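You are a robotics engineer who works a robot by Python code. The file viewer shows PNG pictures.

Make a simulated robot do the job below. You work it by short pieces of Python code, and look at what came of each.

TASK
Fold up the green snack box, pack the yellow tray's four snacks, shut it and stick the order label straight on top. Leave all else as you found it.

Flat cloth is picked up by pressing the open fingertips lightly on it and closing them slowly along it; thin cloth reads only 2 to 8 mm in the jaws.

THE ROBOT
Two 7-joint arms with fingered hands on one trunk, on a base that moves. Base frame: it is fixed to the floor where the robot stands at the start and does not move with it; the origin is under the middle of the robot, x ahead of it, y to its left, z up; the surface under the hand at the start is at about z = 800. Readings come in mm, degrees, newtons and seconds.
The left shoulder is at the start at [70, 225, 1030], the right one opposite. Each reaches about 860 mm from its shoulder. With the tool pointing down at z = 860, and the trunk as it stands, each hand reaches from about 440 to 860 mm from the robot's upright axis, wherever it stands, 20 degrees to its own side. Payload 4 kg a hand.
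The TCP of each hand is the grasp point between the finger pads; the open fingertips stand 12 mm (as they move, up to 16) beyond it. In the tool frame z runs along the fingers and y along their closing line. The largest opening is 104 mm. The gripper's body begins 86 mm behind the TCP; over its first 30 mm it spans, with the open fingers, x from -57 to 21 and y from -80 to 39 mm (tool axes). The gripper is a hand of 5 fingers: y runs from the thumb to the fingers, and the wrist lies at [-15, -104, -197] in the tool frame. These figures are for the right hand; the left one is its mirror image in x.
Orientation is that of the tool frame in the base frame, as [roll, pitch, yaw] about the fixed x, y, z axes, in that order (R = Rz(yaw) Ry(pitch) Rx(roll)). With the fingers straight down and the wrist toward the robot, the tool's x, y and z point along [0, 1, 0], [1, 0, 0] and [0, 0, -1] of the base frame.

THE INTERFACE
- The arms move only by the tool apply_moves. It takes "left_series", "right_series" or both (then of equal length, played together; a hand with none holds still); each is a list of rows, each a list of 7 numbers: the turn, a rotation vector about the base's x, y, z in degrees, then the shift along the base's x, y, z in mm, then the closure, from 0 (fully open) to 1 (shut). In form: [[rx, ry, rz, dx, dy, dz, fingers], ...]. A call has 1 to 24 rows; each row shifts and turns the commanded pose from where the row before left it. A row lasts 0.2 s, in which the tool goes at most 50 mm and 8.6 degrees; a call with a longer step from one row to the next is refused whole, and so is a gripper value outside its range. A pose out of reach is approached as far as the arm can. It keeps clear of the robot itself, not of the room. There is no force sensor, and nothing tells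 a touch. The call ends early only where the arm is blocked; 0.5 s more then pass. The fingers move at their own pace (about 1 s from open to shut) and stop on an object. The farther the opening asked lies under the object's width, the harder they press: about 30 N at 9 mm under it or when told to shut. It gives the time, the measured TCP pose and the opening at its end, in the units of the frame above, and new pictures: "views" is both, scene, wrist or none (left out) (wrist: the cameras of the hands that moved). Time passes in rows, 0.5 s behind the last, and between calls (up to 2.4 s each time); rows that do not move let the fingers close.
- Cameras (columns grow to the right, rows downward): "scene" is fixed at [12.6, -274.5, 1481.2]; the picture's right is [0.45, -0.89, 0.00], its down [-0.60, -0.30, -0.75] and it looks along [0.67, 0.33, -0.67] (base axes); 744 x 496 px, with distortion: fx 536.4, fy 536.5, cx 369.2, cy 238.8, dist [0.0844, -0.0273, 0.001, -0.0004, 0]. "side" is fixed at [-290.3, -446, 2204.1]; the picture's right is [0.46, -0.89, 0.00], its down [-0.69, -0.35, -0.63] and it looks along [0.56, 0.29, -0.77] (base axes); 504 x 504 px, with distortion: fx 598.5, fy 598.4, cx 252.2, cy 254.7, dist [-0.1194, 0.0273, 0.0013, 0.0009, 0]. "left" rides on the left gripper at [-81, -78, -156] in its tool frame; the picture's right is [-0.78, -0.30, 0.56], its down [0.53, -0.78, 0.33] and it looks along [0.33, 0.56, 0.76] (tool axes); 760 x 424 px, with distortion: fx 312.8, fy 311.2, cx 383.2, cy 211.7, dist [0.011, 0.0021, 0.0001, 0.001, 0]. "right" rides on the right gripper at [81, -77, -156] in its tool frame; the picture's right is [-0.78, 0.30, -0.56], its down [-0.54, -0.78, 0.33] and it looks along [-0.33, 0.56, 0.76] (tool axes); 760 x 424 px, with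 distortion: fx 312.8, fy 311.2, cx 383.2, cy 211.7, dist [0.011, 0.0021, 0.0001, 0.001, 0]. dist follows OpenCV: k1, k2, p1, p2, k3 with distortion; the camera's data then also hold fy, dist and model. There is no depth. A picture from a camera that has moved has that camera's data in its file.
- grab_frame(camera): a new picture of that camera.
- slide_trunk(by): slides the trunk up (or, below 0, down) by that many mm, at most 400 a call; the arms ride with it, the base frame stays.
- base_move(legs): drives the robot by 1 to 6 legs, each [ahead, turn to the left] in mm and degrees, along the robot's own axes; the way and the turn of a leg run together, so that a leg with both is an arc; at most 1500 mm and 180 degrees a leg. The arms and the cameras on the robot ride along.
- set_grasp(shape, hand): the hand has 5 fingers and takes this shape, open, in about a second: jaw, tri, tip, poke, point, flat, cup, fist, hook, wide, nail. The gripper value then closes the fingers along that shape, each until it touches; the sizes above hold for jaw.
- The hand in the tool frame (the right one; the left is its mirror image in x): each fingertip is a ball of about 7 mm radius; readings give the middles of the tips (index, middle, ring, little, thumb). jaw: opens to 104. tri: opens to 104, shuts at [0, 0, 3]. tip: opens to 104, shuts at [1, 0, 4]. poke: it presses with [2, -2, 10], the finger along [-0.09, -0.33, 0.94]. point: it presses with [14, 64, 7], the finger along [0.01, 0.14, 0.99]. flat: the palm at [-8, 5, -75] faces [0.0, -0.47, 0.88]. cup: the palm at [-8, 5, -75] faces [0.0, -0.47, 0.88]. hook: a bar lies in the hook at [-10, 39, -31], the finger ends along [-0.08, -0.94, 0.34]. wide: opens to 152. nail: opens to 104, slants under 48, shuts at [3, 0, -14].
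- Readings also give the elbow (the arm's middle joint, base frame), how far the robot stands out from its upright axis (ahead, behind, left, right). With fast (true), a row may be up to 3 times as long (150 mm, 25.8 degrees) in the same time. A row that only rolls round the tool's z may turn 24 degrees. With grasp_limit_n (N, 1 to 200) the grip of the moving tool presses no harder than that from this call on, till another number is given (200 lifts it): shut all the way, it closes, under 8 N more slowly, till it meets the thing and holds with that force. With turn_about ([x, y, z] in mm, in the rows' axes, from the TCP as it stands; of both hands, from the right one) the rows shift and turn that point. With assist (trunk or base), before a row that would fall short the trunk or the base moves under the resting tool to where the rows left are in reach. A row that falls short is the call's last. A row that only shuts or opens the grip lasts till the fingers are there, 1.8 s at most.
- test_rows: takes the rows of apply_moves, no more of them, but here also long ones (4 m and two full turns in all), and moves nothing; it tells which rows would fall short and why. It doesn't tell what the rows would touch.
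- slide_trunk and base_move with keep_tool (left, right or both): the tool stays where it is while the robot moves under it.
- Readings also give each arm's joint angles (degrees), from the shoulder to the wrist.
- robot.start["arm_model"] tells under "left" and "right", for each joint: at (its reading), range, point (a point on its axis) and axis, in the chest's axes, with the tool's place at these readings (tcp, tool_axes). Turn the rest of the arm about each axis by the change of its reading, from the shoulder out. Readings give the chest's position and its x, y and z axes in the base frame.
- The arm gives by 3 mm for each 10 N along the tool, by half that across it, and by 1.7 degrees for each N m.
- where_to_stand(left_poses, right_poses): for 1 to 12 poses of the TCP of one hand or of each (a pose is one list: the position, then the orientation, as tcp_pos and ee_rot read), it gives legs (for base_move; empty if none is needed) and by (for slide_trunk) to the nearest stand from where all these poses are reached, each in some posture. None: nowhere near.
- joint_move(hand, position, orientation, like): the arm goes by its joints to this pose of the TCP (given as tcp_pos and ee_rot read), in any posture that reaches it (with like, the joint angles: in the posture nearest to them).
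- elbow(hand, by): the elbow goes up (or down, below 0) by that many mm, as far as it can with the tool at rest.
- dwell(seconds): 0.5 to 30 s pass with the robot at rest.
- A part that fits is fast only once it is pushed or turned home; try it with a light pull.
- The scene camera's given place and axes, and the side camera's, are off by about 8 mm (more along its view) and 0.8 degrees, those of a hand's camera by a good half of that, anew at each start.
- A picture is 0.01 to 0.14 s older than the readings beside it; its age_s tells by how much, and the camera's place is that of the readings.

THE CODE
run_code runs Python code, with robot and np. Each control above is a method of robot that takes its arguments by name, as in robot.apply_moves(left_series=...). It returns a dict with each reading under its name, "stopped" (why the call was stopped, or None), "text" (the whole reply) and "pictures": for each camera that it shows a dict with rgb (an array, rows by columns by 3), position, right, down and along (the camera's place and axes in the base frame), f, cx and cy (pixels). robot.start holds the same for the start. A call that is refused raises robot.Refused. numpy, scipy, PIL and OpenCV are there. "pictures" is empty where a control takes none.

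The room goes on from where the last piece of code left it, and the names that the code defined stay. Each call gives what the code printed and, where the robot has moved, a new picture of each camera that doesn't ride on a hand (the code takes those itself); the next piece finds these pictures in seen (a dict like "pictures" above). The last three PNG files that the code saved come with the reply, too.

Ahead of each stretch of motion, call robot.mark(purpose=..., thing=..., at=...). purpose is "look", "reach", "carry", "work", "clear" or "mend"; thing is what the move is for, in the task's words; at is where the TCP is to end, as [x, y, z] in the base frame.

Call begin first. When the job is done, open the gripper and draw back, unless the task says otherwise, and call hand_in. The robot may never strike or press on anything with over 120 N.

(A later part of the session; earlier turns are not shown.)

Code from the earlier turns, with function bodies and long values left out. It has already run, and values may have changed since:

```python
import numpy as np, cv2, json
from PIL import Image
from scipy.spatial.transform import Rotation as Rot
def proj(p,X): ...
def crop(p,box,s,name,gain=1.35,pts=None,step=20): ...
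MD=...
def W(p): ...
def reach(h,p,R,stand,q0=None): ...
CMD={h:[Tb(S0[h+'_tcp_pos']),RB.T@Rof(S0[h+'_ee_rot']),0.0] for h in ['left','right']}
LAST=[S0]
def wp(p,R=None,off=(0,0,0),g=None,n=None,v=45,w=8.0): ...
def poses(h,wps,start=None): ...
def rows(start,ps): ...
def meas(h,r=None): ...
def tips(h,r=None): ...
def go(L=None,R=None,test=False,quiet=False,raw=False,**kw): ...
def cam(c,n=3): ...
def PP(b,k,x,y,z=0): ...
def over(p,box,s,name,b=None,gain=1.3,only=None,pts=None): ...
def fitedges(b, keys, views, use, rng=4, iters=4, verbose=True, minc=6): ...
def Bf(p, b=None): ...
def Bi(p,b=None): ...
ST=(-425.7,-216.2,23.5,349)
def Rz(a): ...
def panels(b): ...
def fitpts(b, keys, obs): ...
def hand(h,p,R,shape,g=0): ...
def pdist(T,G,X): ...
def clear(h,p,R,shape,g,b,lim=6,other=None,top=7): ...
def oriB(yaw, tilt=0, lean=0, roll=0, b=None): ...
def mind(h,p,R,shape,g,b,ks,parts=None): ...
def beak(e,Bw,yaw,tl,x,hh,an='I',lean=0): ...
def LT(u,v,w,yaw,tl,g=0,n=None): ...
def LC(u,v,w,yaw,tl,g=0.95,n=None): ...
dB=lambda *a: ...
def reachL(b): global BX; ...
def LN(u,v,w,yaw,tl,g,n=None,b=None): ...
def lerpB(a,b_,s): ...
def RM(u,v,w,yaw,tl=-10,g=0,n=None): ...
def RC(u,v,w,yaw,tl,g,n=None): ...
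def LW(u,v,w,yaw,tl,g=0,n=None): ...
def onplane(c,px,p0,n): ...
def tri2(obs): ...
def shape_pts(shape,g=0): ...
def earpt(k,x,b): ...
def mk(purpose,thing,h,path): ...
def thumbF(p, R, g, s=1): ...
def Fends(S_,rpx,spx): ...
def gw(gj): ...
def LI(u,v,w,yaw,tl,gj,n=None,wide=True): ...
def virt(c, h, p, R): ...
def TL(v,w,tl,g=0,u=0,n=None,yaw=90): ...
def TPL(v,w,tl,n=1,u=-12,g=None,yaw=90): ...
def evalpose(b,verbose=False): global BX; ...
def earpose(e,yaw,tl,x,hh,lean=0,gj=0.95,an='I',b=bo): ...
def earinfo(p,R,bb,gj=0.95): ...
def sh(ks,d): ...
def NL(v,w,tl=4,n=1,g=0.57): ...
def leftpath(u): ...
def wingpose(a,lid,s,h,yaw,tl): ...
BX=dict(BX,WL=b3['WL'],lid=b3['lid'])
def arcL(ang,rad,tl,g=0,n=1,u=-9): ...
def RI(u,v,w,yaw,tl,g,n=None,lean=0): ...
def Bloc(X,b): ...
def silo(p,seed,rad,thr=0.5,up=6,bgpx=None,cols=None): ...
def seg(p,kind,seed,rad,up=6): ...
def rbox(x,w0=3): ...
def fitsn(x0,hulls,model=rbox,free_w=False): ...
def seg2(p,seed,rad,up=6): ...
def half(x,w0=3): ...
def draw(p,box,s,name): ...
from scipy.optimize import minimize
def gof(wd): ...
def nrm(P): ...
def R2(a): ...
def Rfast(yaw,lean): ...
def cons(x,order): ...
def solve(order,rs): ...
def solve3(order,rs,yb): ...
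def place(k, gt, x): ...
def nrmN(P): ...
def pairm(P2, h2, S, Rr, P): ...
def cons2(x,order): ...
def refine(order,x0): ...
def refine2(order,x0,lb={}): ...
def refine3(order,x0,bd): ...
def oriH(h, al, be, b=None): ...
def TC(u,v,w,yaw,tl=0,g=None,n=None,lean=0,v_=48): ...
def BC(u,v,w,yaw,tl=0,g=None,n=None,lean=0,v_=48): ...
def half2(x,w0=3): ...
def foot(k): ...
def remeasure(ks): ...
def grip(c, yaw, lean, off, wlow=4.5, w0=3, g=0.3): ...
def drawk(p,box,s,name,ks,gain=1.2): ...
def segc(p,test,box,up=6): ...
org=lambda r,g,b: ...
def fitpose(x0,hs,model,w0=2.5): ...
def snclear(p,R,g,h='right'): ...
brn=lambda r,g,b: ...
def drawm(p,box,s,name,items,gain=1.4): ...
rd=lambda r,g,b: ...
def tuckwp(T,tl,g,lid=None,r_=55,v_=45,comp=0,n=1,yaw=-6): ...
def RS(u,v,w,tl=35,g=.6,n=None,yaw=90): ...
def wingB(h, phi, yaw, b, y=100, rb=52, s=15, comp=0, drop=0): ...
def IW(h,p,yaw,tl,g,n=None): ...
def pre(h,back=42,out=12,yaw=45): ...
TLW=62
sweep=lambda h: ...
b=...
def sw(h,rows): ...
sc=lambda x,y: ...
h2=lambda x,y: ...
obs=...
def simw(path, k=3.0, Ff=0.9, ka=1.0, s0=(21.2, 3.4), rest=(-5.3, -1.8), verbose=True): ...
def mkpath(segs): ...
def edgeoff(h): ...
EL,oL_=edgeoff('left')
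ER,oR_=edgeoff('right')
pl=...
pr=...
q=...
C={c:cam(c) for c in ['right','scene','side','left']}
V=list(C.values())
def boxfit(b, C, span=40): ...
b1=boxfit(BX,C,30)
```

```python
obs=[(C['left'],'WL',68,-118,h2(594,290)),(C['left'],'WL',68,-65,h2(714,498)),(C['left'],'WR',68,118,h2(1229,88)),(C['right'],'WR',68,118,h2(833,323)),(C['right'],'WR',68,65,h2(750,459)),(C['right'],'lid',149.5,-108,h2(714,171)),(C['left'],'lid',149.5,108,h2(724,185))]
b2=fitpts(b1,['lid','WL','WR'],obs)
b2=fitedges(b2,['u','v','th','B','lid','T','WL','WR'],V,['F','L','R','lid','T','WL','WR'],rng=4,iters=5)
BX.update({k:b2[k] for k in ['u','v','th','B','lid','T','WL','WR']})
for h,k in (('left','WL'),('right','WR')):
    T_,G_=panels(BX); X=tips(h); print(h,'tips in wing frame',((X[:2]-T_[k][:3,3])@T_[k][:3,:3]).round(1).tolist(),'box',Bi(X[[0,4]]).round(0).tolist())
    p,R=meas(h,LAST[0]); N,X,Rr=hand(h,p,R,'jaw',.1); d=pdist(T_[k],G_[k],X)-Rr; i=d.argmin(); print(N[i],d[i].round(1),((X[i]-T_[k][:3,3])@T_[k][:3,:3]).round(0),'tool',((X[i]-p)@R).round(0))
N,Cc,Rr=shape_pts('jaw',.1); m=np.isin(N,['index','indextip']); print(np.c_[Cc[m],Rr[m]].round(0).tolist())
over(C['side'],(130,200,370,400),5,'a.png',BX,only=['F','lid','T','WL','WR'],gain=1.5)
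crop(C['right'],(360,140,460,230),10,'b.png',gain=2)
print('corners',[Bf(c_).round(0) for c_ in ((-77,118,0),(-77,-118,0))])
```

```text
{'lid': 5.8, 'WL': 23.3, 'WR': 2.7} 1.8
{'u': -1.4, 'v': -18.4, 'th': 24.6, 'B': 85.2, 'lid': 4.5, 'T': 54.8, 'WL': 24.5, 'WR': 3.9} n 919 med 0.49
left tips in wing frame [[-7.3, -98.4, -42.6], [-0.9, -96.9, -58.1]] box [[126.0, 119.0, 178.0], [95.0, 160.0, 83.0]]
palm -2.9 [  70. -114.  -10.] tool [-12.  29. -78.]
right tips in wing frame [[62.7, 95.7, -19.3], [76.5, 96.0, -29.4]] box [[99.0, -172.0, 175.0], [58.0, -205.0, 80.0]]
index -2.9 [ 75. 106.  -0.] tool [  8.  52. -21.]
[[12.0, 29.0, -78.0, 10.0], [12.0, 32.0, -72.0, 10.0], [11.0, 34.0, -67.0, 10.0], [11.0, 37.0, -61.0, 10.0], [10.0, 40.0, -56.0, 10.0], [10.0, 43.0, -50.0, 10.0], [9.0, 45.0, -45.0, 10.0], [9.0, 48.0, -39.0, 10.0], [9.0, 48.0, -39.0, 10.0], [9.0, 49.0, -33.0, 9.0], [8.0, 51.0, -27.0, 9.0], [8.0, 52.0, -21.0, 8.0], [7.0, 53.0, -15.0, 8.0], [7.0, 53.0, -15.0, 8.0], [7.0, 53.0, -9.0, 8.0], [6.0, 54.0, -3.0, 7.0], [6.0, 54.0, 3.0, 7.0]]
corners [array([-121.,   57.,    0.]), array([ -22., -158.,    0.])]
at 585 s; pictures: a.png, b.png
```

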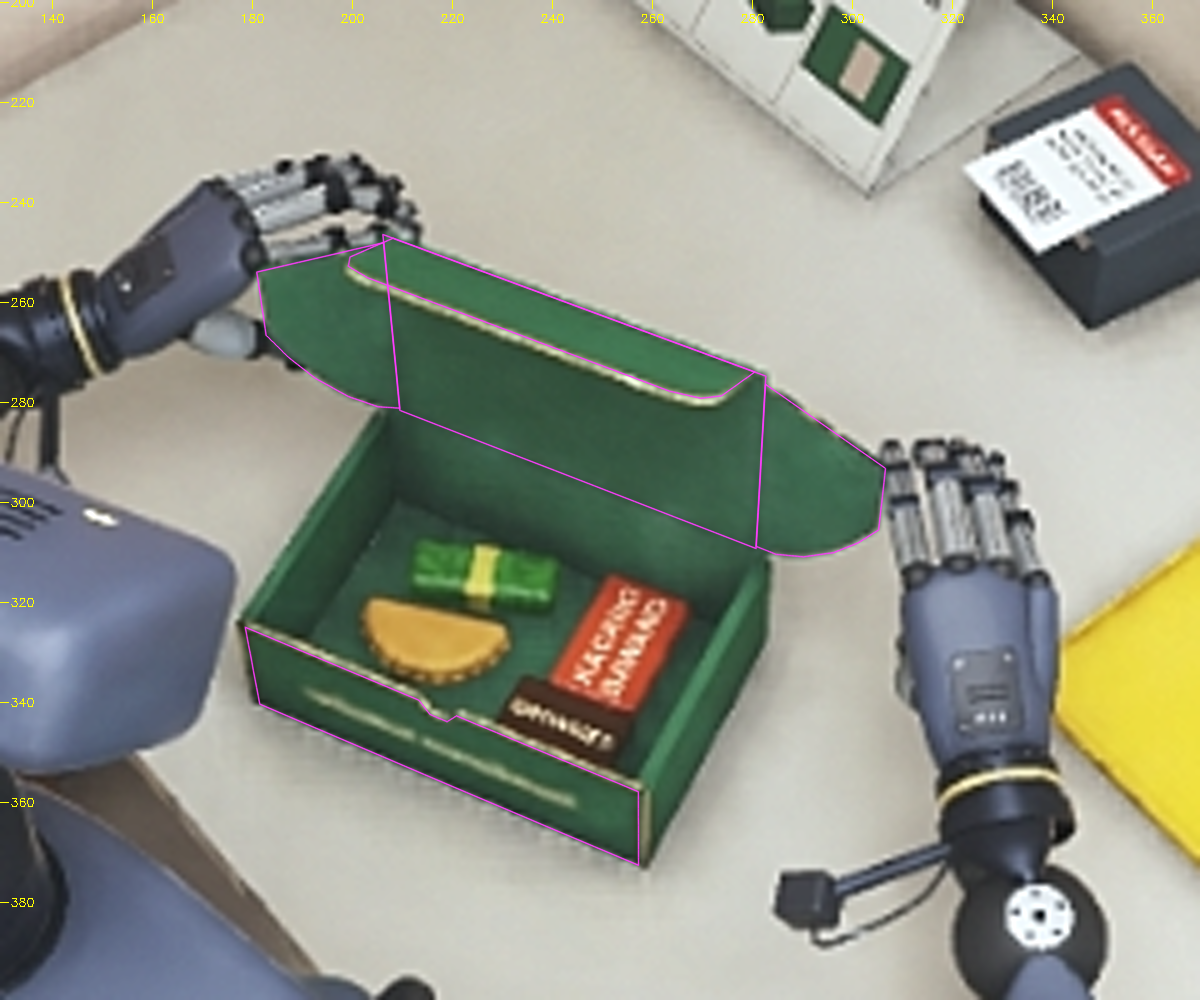

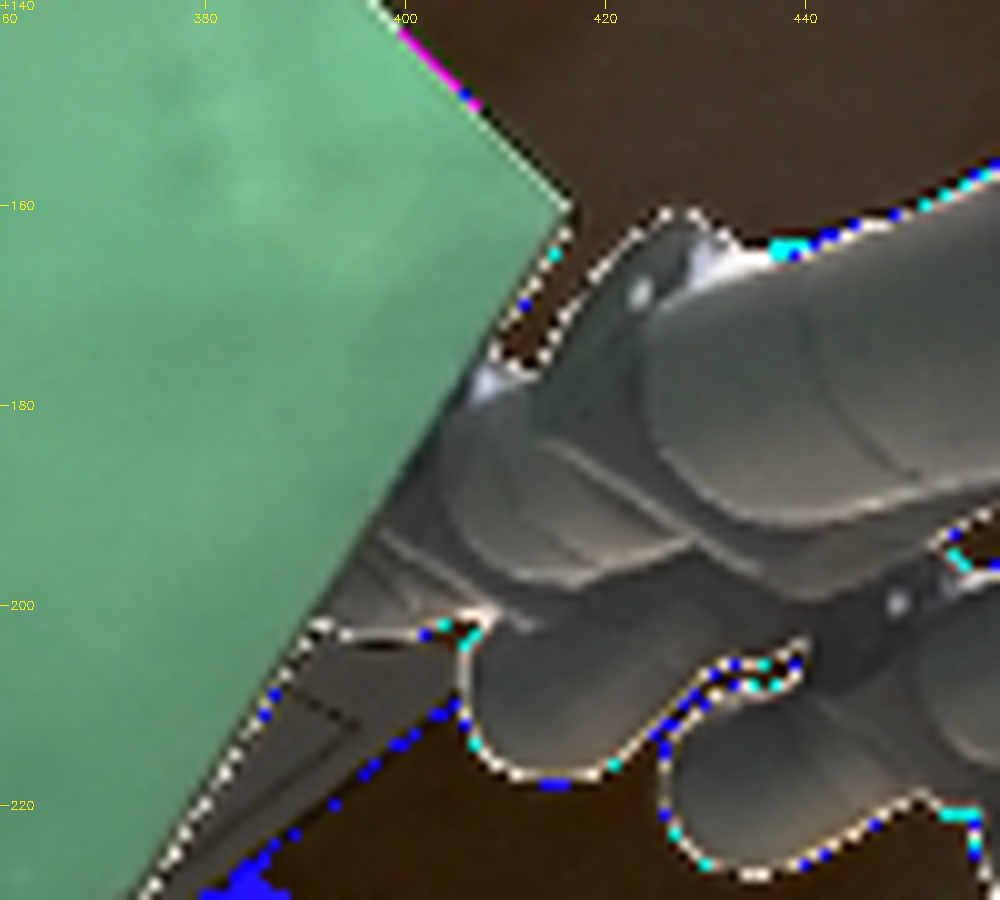

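```python
def simw2(path,k=3.0,Ff=1.3,ka=1.2,s0=(4,3),rest=(-4,-2),gap=(0,0)):
    uh=80.
    def tipsf(x):
        c,s=np.cos(np.radians(x[2])),np.sin(np.radians(x[2])); Rm=np.array([[c,-s],[s,c]]); a,b=np.radians(x[3:5])
        return np.array([Rm@[uh-68*np.sin(a),108+68*np.cos(a)]+x[:2],Rm@[uh-68*np.sin(b),-108-68*np.cos(b)]+x[:2]])
    x=np.array([0,0,0,*s0],float); t0=tipsf(x)+np.array([[gap[0],gap[0]],[gap[1],-gap[1]]]); pl=np.zeros(2); out=[]; rs_=np.array(rest)
    for d in path:
        tg=t0+np.array(d).reshape(2,2); xp=x.copy(); plp=pl.copy()
        def E(y):
            e=0.5*ka*((tipsf(y)-tg)**2).sum(); ph=y[3:]-rs_
            for i in range(2):
                yl=(plp[i]+20)/0.67; a=ph[i]
                e+=np.radians(k*((0.5*(a-plp[i])**2 if a<=yl else 0.5*(yl-plp[i])**2+20*(a-yl)+0.165*(a*a-yl*yl))+8*np.sqrt((y[3+i]-xp[3+i])**2+1e-3)))
            dd=y[:3]-xp[:3]; return e+Ff*np.sqrt(dd[0]**2+dd[1]**2+(np.radians(dd[2])*75)**2+1e-3)
        x=minimize(E,x,method='BFGS').x; pl=np.maximum(pl,0.67*(x[3:]-rs_)-20); F=ka*(tg-tipsf(x))
        out.append(np.r_[x,np.degrees(np.arctan2(-F[0,0],-F[0,1])),np.degrees(np.arctan2(-F[1,0],F[1,1])),abs(F[0,1])])
    return np.array(out)
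for nm,st in {'A':[(9,3),(9,3),(9,4),(8,6),(6,7),(3,8)],'B':[(10,2.5),(11,3),(10,4),(9,6),(7,7),(4,8)],'C':[(6,4),(6,4),(6,5),(5,6),(3,7),(0,8)]}.items():
    segs=[((-a,-b,-a,b),4) for a,b in st]
    for k_,gap in ((3,(0,0)),(4.5,(0,0)),(3,(2,-2))):
        o=simw2(mkpath(segs),k=k_,gap=gap); print(nm,k_,gap,[o[i].round(0).astype(int).tolist() for i in (3,7,11,15,23)])
for h in ('left','right'):
    ax=MD[h]['R'].T@MD[h]['ax'][6]; print(h,ax.round(2))
```

```text
A 3 (0, 0) [[0, 0, 0, 11, 10, 13, 11, 2], [-1, 0, 0, 19, 18, 6, 5, 3], [-1, 0, 0, 27, 26, 2, 1, 3], [0, 0, 0, 36, 36, -9, -9, 4], [7, 0, 0, 55, 55, -12, -12, 3]]
A 4.5 (0, 0) [[-8, 0, 0, 4, 3, 10, 10, 4], [-10, 0, 0, 10, 10, 3, 3, 6], [-10, 0, 0, 18, 18, -4, -5, 8], [-2, -1, 1, 33, 34, -6, -7, 6], [6, -2, 1, 52, 55, -8, -9, 4]]
A 3 (2, -2) [[-1, 2, 0, 8, 11, 12, 10, 3], [-1, 2, 0, 16, 19, 4, 4, 4], [-1, 2, 0, 25, 27, -1, 0, 4], [0, 1, 0, 35, 37, -8, -10, 4], [7, 1, 0, 53, 56, -11, -13, 3]]
B 3 (0, 0) [[-1, 0, 0, 11, 10, 20, 18, 2], [-2, 0, 0, 19, 19, 17, 16, 2], [-3, 0, 0, 27, 27, 15, 15, 2], [-3, 0, 0, 37, 37, 6, 6, 3], [-1, 0, 0, 54, 54, -12, -12, 3]]
B 4.5 (0, 0) [[-9, 0, 0, 4, 3, 12, 12, 3], [-14, 0, 0, 9, 9, 5, 4, 6], [-14, 0, 0, 18, 18, -3, -3, 7], [-8, -1, 0, 32, 33, -6, -6, 6], [-1, -1, 1, 52, 54, -8, -9, 4]]
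B 3 (2, -2) [[-2, 2, 0, 9, 11, 18, 18, 2], [-2, 2, 0, 18, 20, 16, 16, 2], [-3, 2, 0, 26, 28, 15, 15, 2], [-3, 1, 0, 36, 38, 4, 7, 3], [-1, 1, 0, 53, 55, -11, -13, 3]]
C 3 (0, 0) [[0, 0, 0, 9, 8, 4, 3, 4], [2, 0, 0, 16, 16, -6, -6, 7], [12, -1, 0, 30, 31, -8, -8, 5], [16, -1, 1, 39, 41, -10, -10, 4], [27, -2, 1, 56, 59, -12, -13, 3]]
C 4.5 (0, 0) [[-5, 0, 0, 4, 4, 8, 7, 5], [-5, 0, 0, 10, 9, 0, -1, 9], [8, -2, 1, 25, 30, -5, -6, 7], [15, -4, 1, 35, 42, -6, -8, 5], [26, -6, 2, 52, 62, -8, -9, 4]]
C 3 (2, -2) [[-1, 2, 0, 6, 9, 5, 2, 4], [2, 1, 0, 14, 18, -4, -7, 7], [12, 0, 1, 27, 34, -7, -10, 5], [16, -1, 1, 36, 44, -9, -11, 4], [27, -3, 1, 53, 62, -11, -14, 3]]
left [ 0.  -0.6 -0.8]
right [-0.   0.6  0.8]
at 585 s; pictures: none, as the robot has not moved
```

```python
def oriW(h,yaw,tl,roll):
    sg=1 if h=='left' else -1
    return oriB(-sg*yaw,tl)@Rot.from_rotvec(np.array([0,.6,.8])*np.radians(-sg*roll*RSG)).as_matrix()
RSG=1
def effyaw(h,R): z=Rz(-BX['th'])@R[:,2]; return round(float(np.degrees(np.arctan2(abs(z[1]),z[0]))),1),round(float(np.degrees(np.arcsin(-z[2]))),1)
if effyaw('left',oriW('left',40,62,20))[0]>40: RSG=-1
print(effyaw('left',oriW('left',40,62,20)),effyaw('right',oriW('right',33,62,10)),effyaw('left',CMD['left'][1]),effyaw('right',CMD['right'][1]))
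QL=np.array([-6.5,53.5,-6]); QR=np.array([7.3,53,-16])
def Q(h,p,yaw,tl,roll,g=.1,n=None,off=None): return wp(Bf(p),oriW(h,yaw,tl,roll),off=(QL if h=='left' else QR) if off is None else off,g=g,n=n,v=48,w=8.4)
qL=Bi(CMD['left'][0]+CMD['left'][1]@QL); qR=Bi(CMD['right'][0]+CMD['right'][1]@QR); print(qL.round(1),qR.round(1))
print('edge L at rest',[Bi(PP(dict(BX,WL=a,lid=l_),'WL',68.3,-103)).round(0) for a,l_ in ((4,4),(8,4),(4,1))],'edge R',Bi(PP(BX,'WR',68.3,105)).round(0))
pl=[Q('left',qL+[14,17,0],46.5,62,0,n=1),Q('left',(112,170,181),44,62,8,n=1),Q('left',(96,188,181),42,62,14,n=1),Q('left',(87,191,181),40,62,20,n=1)]
pr=[Q('right',qR,33,62,4,n=1),Q('right',qR+[1,-1,0],33,62,10,n=1)]
ql=LAST[0]['left_joint angles']
for p,R,g in poses('left',pl):
    ql,ep,_,_=reach('left',p,R,ST,ql); print(np.round(ql).astype(int),[mind('left',p,R,'jaw',g,dict(BX,WL=a),('WL',))[:2] for a in (4,10)],clear('left',p,R,'jaw',g,dict(BX,WL=4),lim=25,top=6))
r_=go(L=pl,R=pr,test=True)
```

```text
(26.8, 25.7) (26.3, 27.4) (46.9, 28.0) (33.1, 28.0)
[120.6 124.7 180.3] [  84.8 -179.9  184.6]
edge L at rest [array([ 80., 176., 183.]), array([ 75., 176., 183.]), array([ 86., 176., 183.])] edge R [  79. -176.  185.]
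[ 14  41 -20  98 141 -25 -94] [(np.float64(0.8), 'index'), (np.float64(5.2), 'palm')] index/WL:1 palm/WL:3 middle/WL:23
[   6   43  -12  103  140  -25 -100] [(np.float64(3.6), 'index'), (np.float64(8.6), 'index')] index/WL:4 indextip/WL:17 middle/WL:23
[   0   44   -7  107  139  -25 -105] [(np.float64(9.2), 'index'), (np.float64(13.4), 'index')] index/WL:9 indextip/WL:9 middle/WL:24
[  -3   43   -4  110  137  -22 -110] [(np.float64(7.8), 'indextip'), (np.float64(11.1), 'index')] indextip/WL:8 index/WL:9 middle/WL:20 middletip/WL:20
4 rows; every row is in reach
left fingertips at the last pose, as now bent (base frame): [[557.0, 200.0, 978.0], [566.0, 214.0, 984.0], [573.0, 227.0, 992.0], [566.0, 246.0, 1005.0], [537.0, 261.0, 891.0]]
right fingertips at the last pose, as now bent (base frame): [[573.0, -161.0, 978.0], [582.0, -175.0, 980.0], [589.0, -191.0, 985.0], [581.0, -210.0, 994.0], [541.0, -208.0, 884.0]]
at 585 s; pictures: scene, side
```

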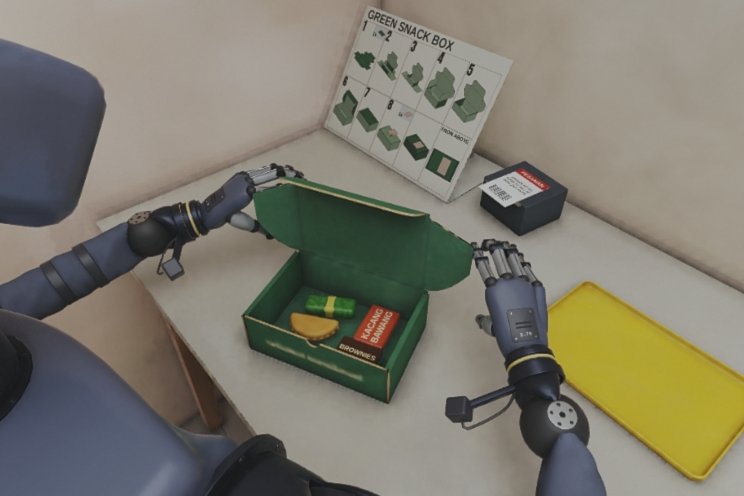

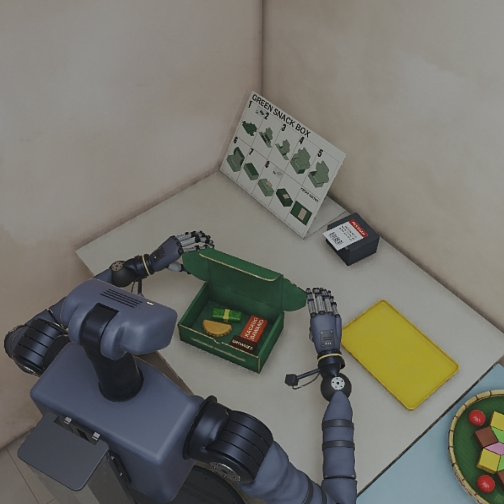

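```python
S=cam('scene'); D=cam('side'); CL=cam('left'); CR=cam('right')
Image.fromarray(cv2.resize(S['rgb'],None,fx=2,fy=2,interpolation=cv2.INTER_CUBIC)).save('a.png')
a=over(CL,(0,0,760,424),1.5,None,b=BX,only=['WL','lid','T']); b_=over(CR,(0,0,760,424),1.5,None,b=BX,only=['WR','lid','T'])
Image.fromarray(np.vstack([a,b_])).save('b.png')
Image.fromarray(cv2.resize(D['rgb'],None,fx=2,fy=2,interpolation=cv2.INTER_CUBIC)).save('c.png')
```

```text
at 585 s; pictures: a.png, b.png, c.png
```

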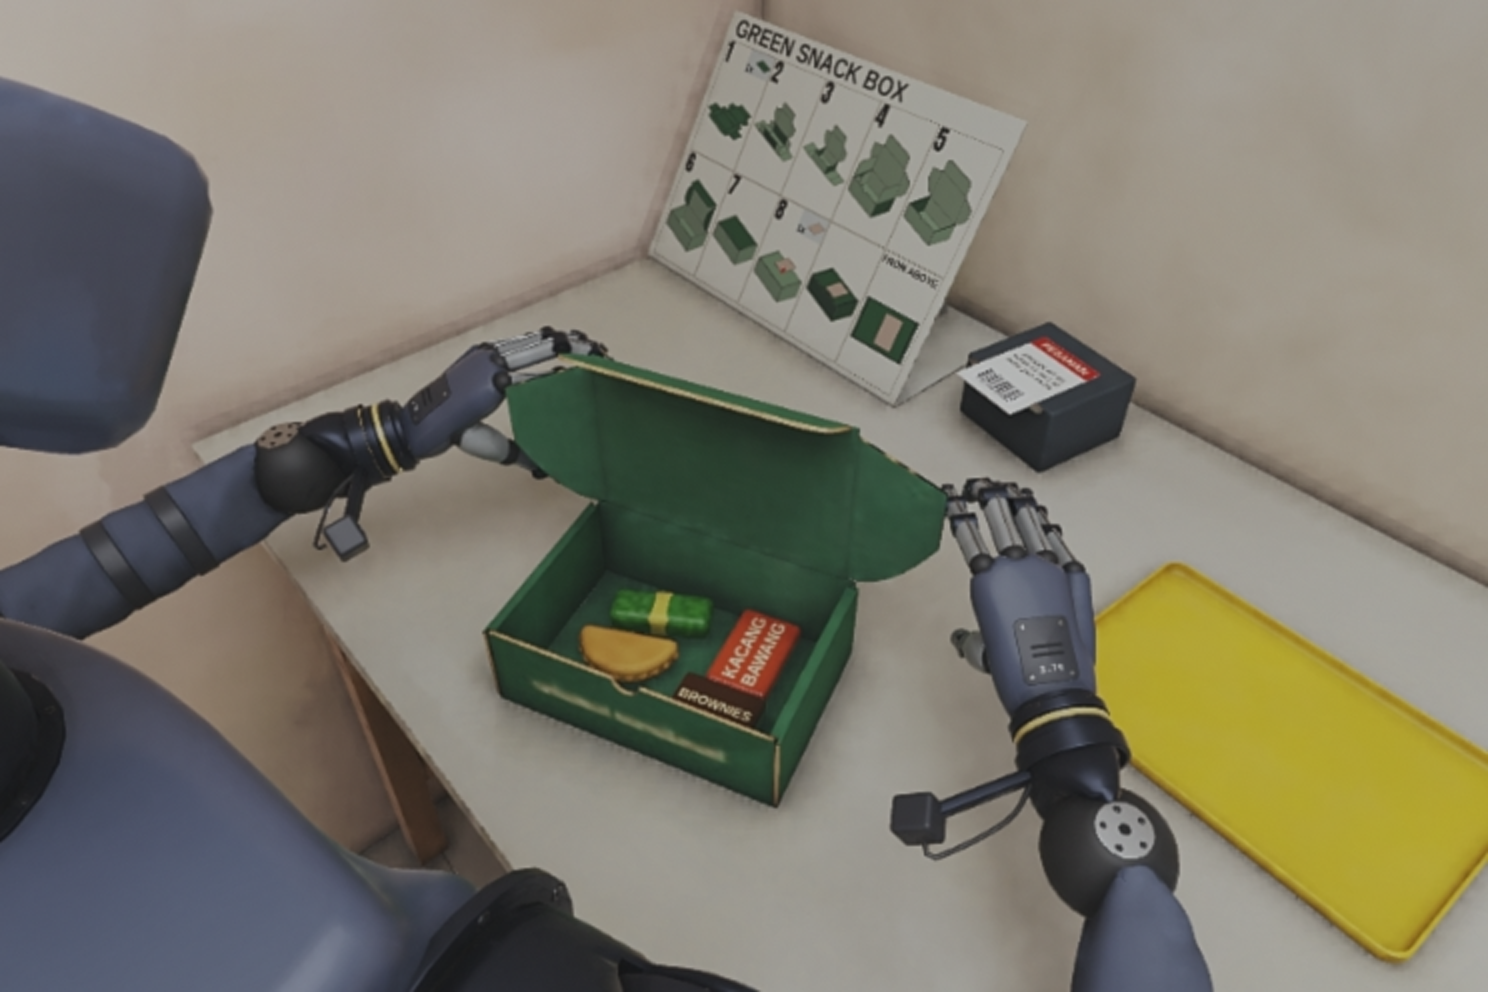

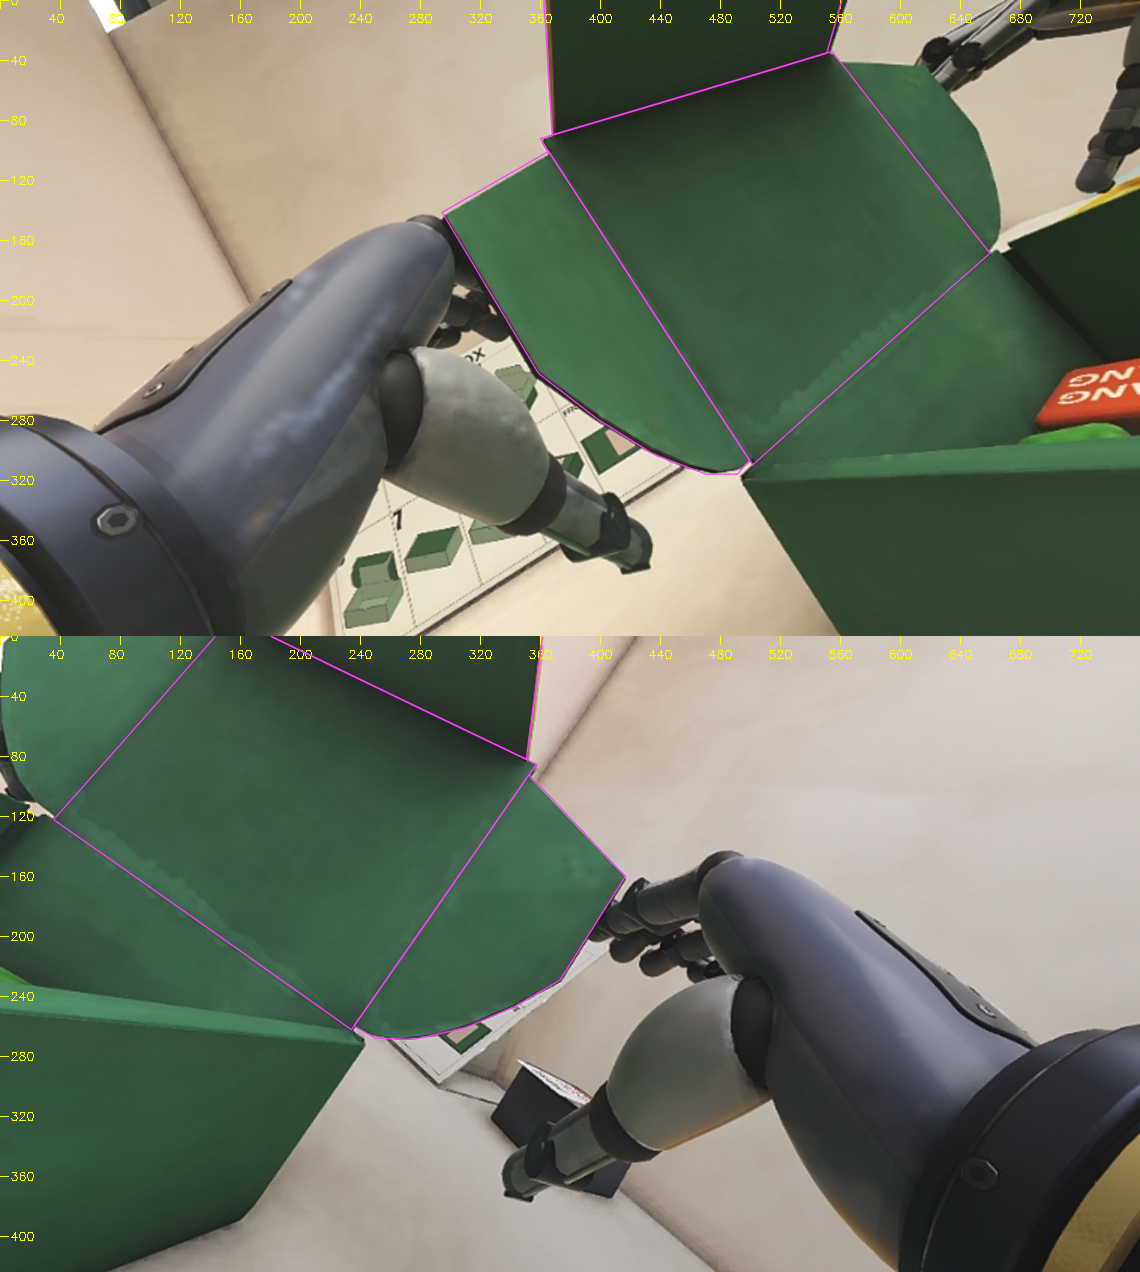

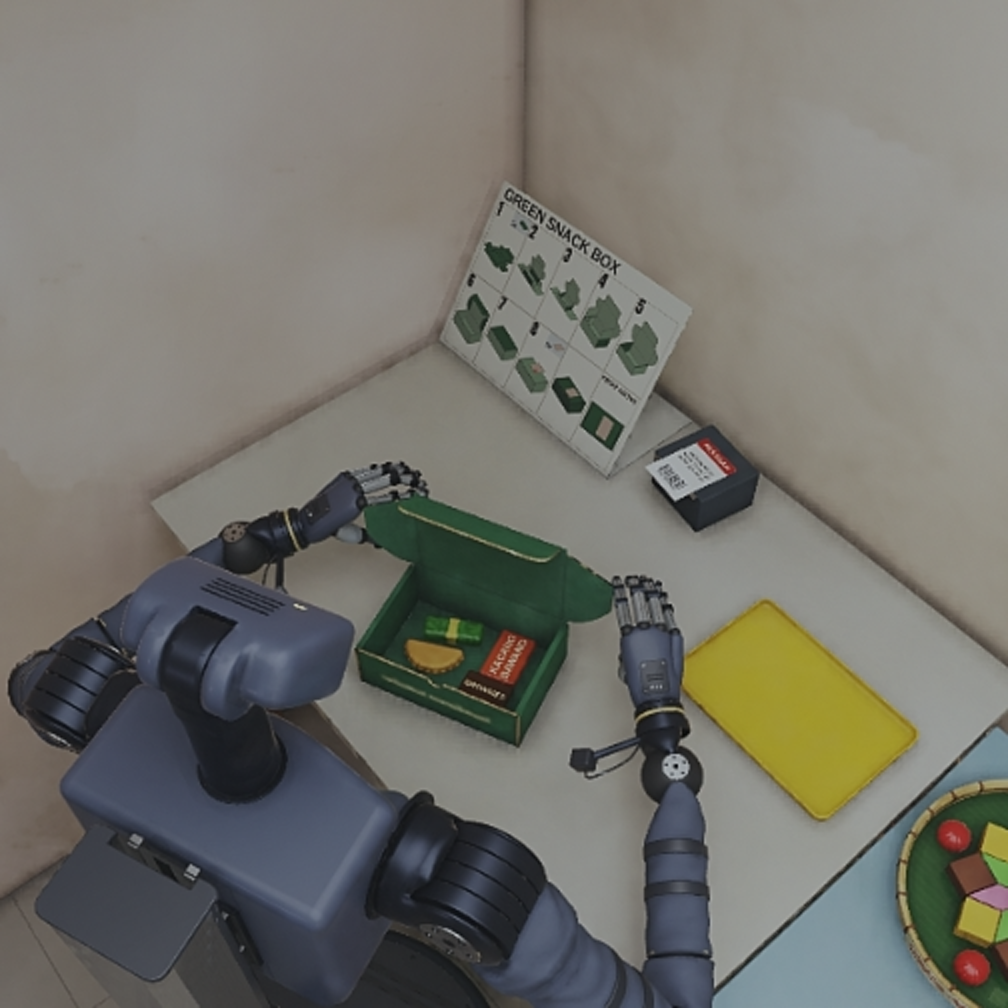

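```python
mk('mend','left lid wing of the snack box','left',pl)
r=go(L=pl,R=pr)
S=cam('scene'); D=cam('side'); CL=cam('left'); CR=cam('right')
b=fitedges(dict(BX,WL=5),['u','v','th','lid','WL','WR','T'],[S,D,CL,CR],['F','L','R','lid','WL','WR','T'],rng=6)
b=fitedges(b,['u','v','th','lid','WL','WR','T'],[S,D,CL,CR],['F','L','R','lid','WL','WR','T'],rng=3)
over(S,(200,130,600,420),3,'a.png',b=b,only=['F','lid','WL','WR','T'])
a=over(CL,(0,0,760,424),1.5,None,b=b,only=['WL','lid','T']); b_=over(CR,(0,0,760,424),1.5,None,b=b,only=['WR','lid','T'])
Image.fromarray(np.vstack([a,b_])).save('b.png')
```

```text
Traceback (most recent call last):
  File "code317", line 3, in <module>
    r=go(L=pl,R=pr)
  File "code12", line 44, in go
    r=robot.apply_moves(**a,**kw)
Refused: row 2 steps farther than a row can; nothing moved
at 585 s; pictures: scene, side
```

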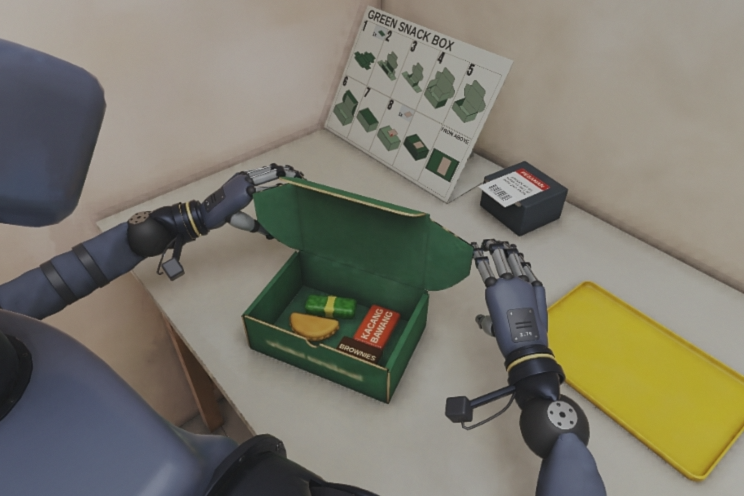

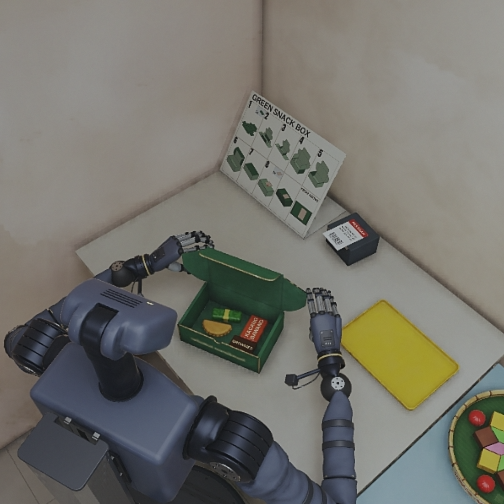

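```python
for k in pl: k['n']=None
print(np.round(rows(CMD['left'],poses('left',pl)),1))
r=go(L=pl,R=pr)
S=cam('scene'); D=cam('side'); CL=cam('left'); CR=cam('right')
b=fitedges(dict(BX,WL=5),['u','v','th','lid','WL','WR','T'],[S,D,CL,CR],['F','L','R','lid','WL','WR','T'],rng=6)
b=fitedges(b,['u','v','th','lid','WL','WR','T'],[S,D,CL,CR],['F','L','R','lid','WL','WR','T'],rng=3)
over(S,(200,130,600,420),3,'a.png',b=b,only=['F','lid','WL','WR','T'])
a=over(CL,(0,0,760,424),1.5,None,b=b,only=['WL','lid','T']); b_=over(CR,(0,0,760,424),1.5,None,b=b,only=['WR','lid','T'])
Image.fromarray(np.vstack([a,b_])).save('b.png')
```

```text
[[  0.    0.    0.4  13.5  17.2   0.    0.1]
 [  2.8  -2.7   1.9  -9.9  16.1   0.9   0.1]
 [  2.8  -2.7   1.9 -10.   16.1   1.1   0.1]
 [  4.4  -3.9   2.9 -14.3  21.1   1.6   0.1]
 [  4.6  -3.8   2.9  -7.5   6.3   2.    0.1]]
t586.4 left tcp [-18.  215.7 137.3] err [-2.1 -2.4  1.4] rot [-0.   0.1 -0.1] w 96.3 q [-4, 43, -3, 111, 134, -22, -107] elb [-536.  222.  103.] chest 1150.4
    tips [[5.4, 191.2, 174.6], [7.4, 205.1, 183.1], [-36.0, 237.1, 90.7]] tool [[-5.3, 49.8, 5.7], [10.8, 52.2, 3.3], [0.3, -54.2, 3.2]]
t586.4 right tcp [ 160.6 -165.5  131.5] err [ 0.9 -0.3 -0.8] rot [0.2 0.2 0.2] w 94.1 q [0, 41, -12, 113, 126, -10, -94] elb [-168. -577.   99.] chest 1150.4
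    tips [[165.8, -133.9, 176.5], [178.7, -144.3, 178.5], [153.9, -189.7, 82.4]] tool [[5.5, 54.8, 4.1], [-11.1, 53.5, 3.2], [0.4, -55.1, 2.1]]
{'u': -1.6, 'v': -18.5, 'th': 24.4, 'lid': 2.9, 'WL': 5.7, 'WR': 4.0, 'T': 54.6} n 954 med 0.5
{'u': -1.6, 'v': -18.6, 'th': 24.4, 'lid': 2.7, 'WL': 5.7, 'WR': 4.3, 'T': 55.0} n 832 med 0.47
at 586 s; pictures: scene, side, a.png, b.png
```

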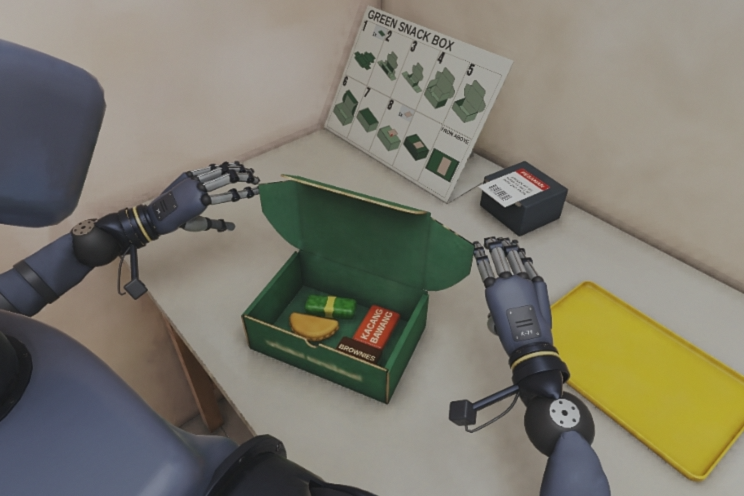

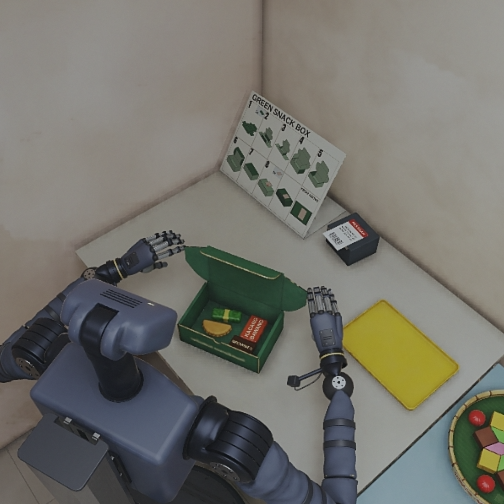

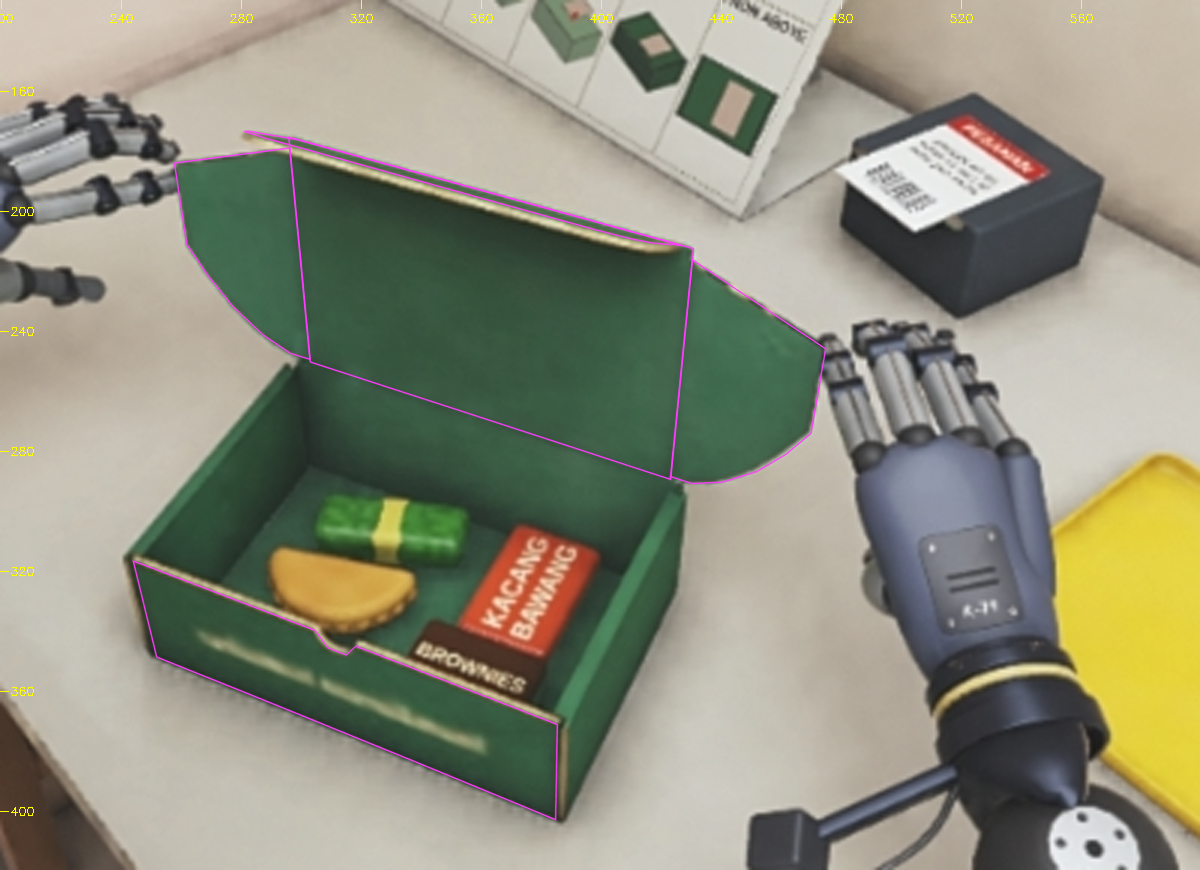

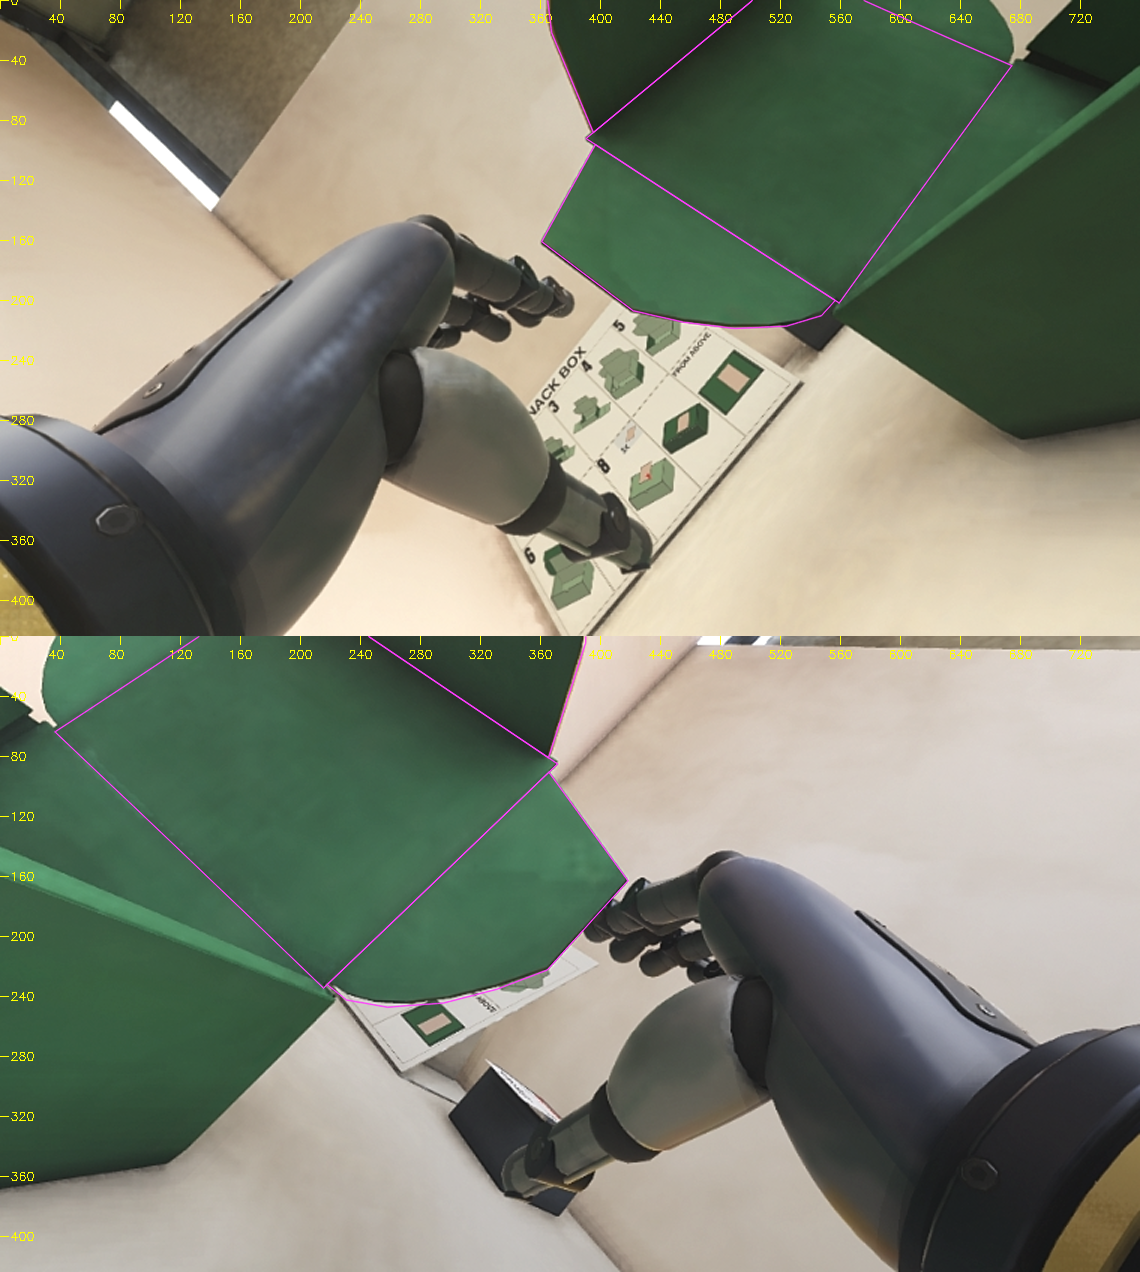

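```python
BX=b
for h,k,sg,Qo,C in (('left','WL',1,QL,CL),('right','WR',-1,QR,CR)):
    p,R=meas(h); pc,Rc,_=CMD[h]
    bb=fitedges(BX,['u','v','w','lid',k],[C],['lid',k],rng=3)
    for nm,b_ in (('all',BX),('own',bb)):
        e=np.array([PP(b_,k,68.3,-sg*y) for y in (65,100,118)])
        print(h,nm,'edge box',Bi(e[1]).round(1),'tool',((e-p)@R).round(1).tolist())
    print(' Q meas box',Bi(p+R@Qo).round(1),'cmd',Bi(pc+Rc@Qo).round(1),'tip I',Bi(tips(h)[0]).round(1),'M',Bi(tips(h)[1]).round(1))
    N,X,Rr=hand(h,p,R,'jaw',.1)
    print(' index chain',[ (str(n),Bi(x).round(0).tolist(),round(float(r_),1)) for n,x,r_ in zip(N,X,Rr) if str(n)[0] in 'Ii'][::2])
crop(CR,(370,150,470,230),10,'a.png',gain=1.8); crop(CL,(320,150,420,230),10,'b.png',gain=1.8)
```

```text
{'u': -3.7, 'v': -19.9, 'w': 1.2, 'lid': 1.5, 'WL': 5.3} n 37 med 0.23
left all edge box [ 80.3 176.  180. ] tool [[-32.5, 28.6, 12.1], [-20.0, 58.1, -2.1], [-13.5, 73.2, -9.4]]
left own edge box [ 80.6 175.7 180.4] tool [[-32.8, 29.0, 11.7], [-19.9, 58.6, -1.9], [-13.2, 73.8, -8.9]]
 Q meas box [ 83.8 190.  182.4] cmd [ 86.7 191.4 181. ] tip I [ 93.2 188.1 174.6] M [100.8 200.  183.1]
 index chain [('index', [18.0, 228.0, 191.0], 10.0), ('index', [29.0, 221.0, 191.0], 9.9), ('index', [39.0, 215.0, 191.0], 9.7), ('index', [49.0, 208.0, 191.0], 9.6), ('index', [55.0, 205.0, 191.0], 9.5), ('index', [65.0, 199.0, 189.0], 8.8), ('index', [76.0, 193.0, 186.0], 8.0), ('indextip', [81.0, 191.0, 184.0], 7.7), ('indextip', [91.0, 187.0, 179.0], 7.2)]
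{'u': -4.1, 'v': -18.4, 'w': 2.3, 'lid': 1.1, 'WR': 2.6} n 37 med 0.2
right all edge box [  82.  -176.1  179.9] tool [[21.7, 18.9, -1.1], [15.2, 49.8, -16.2], [11.9, 65.7, -24.0]]
right own edge box [  84.7 -175.   181.3] tool [[21.5, 21.1, 0.0], [14.5, 52.3, -14.3], [10.9, 68.4, -21.6]]
 Q meas box [  87.3 -181.5  183.9] cmd [  86.6 -180.6  184.6] tip I [ 104.7 -174.2  176.5] M [ 112.2 -189.   178.5]
 index chain [('index', [28.0, -211.0, 191.0], 10.0), ('index', [39.0, -206.0, 190.0], 9.9), ('index', [50.0, -200.0, 190.0], 9.7), ('index', [61.0, -194.0, 190.0], 9.6), ('index', [66.0, -191.0, 190.0], 9.5), ('index', [77.0, -186.0, 187.0], 8.8), ('index', [88.0, -181.0, 184.0], 8.0), ('indextip', [93.0, -179.0, 181.0], 7.7), ('indextip', [103.0, -175.0, 176.0], 7.2)]
at 586 s; pictures: a.png, b.png
```

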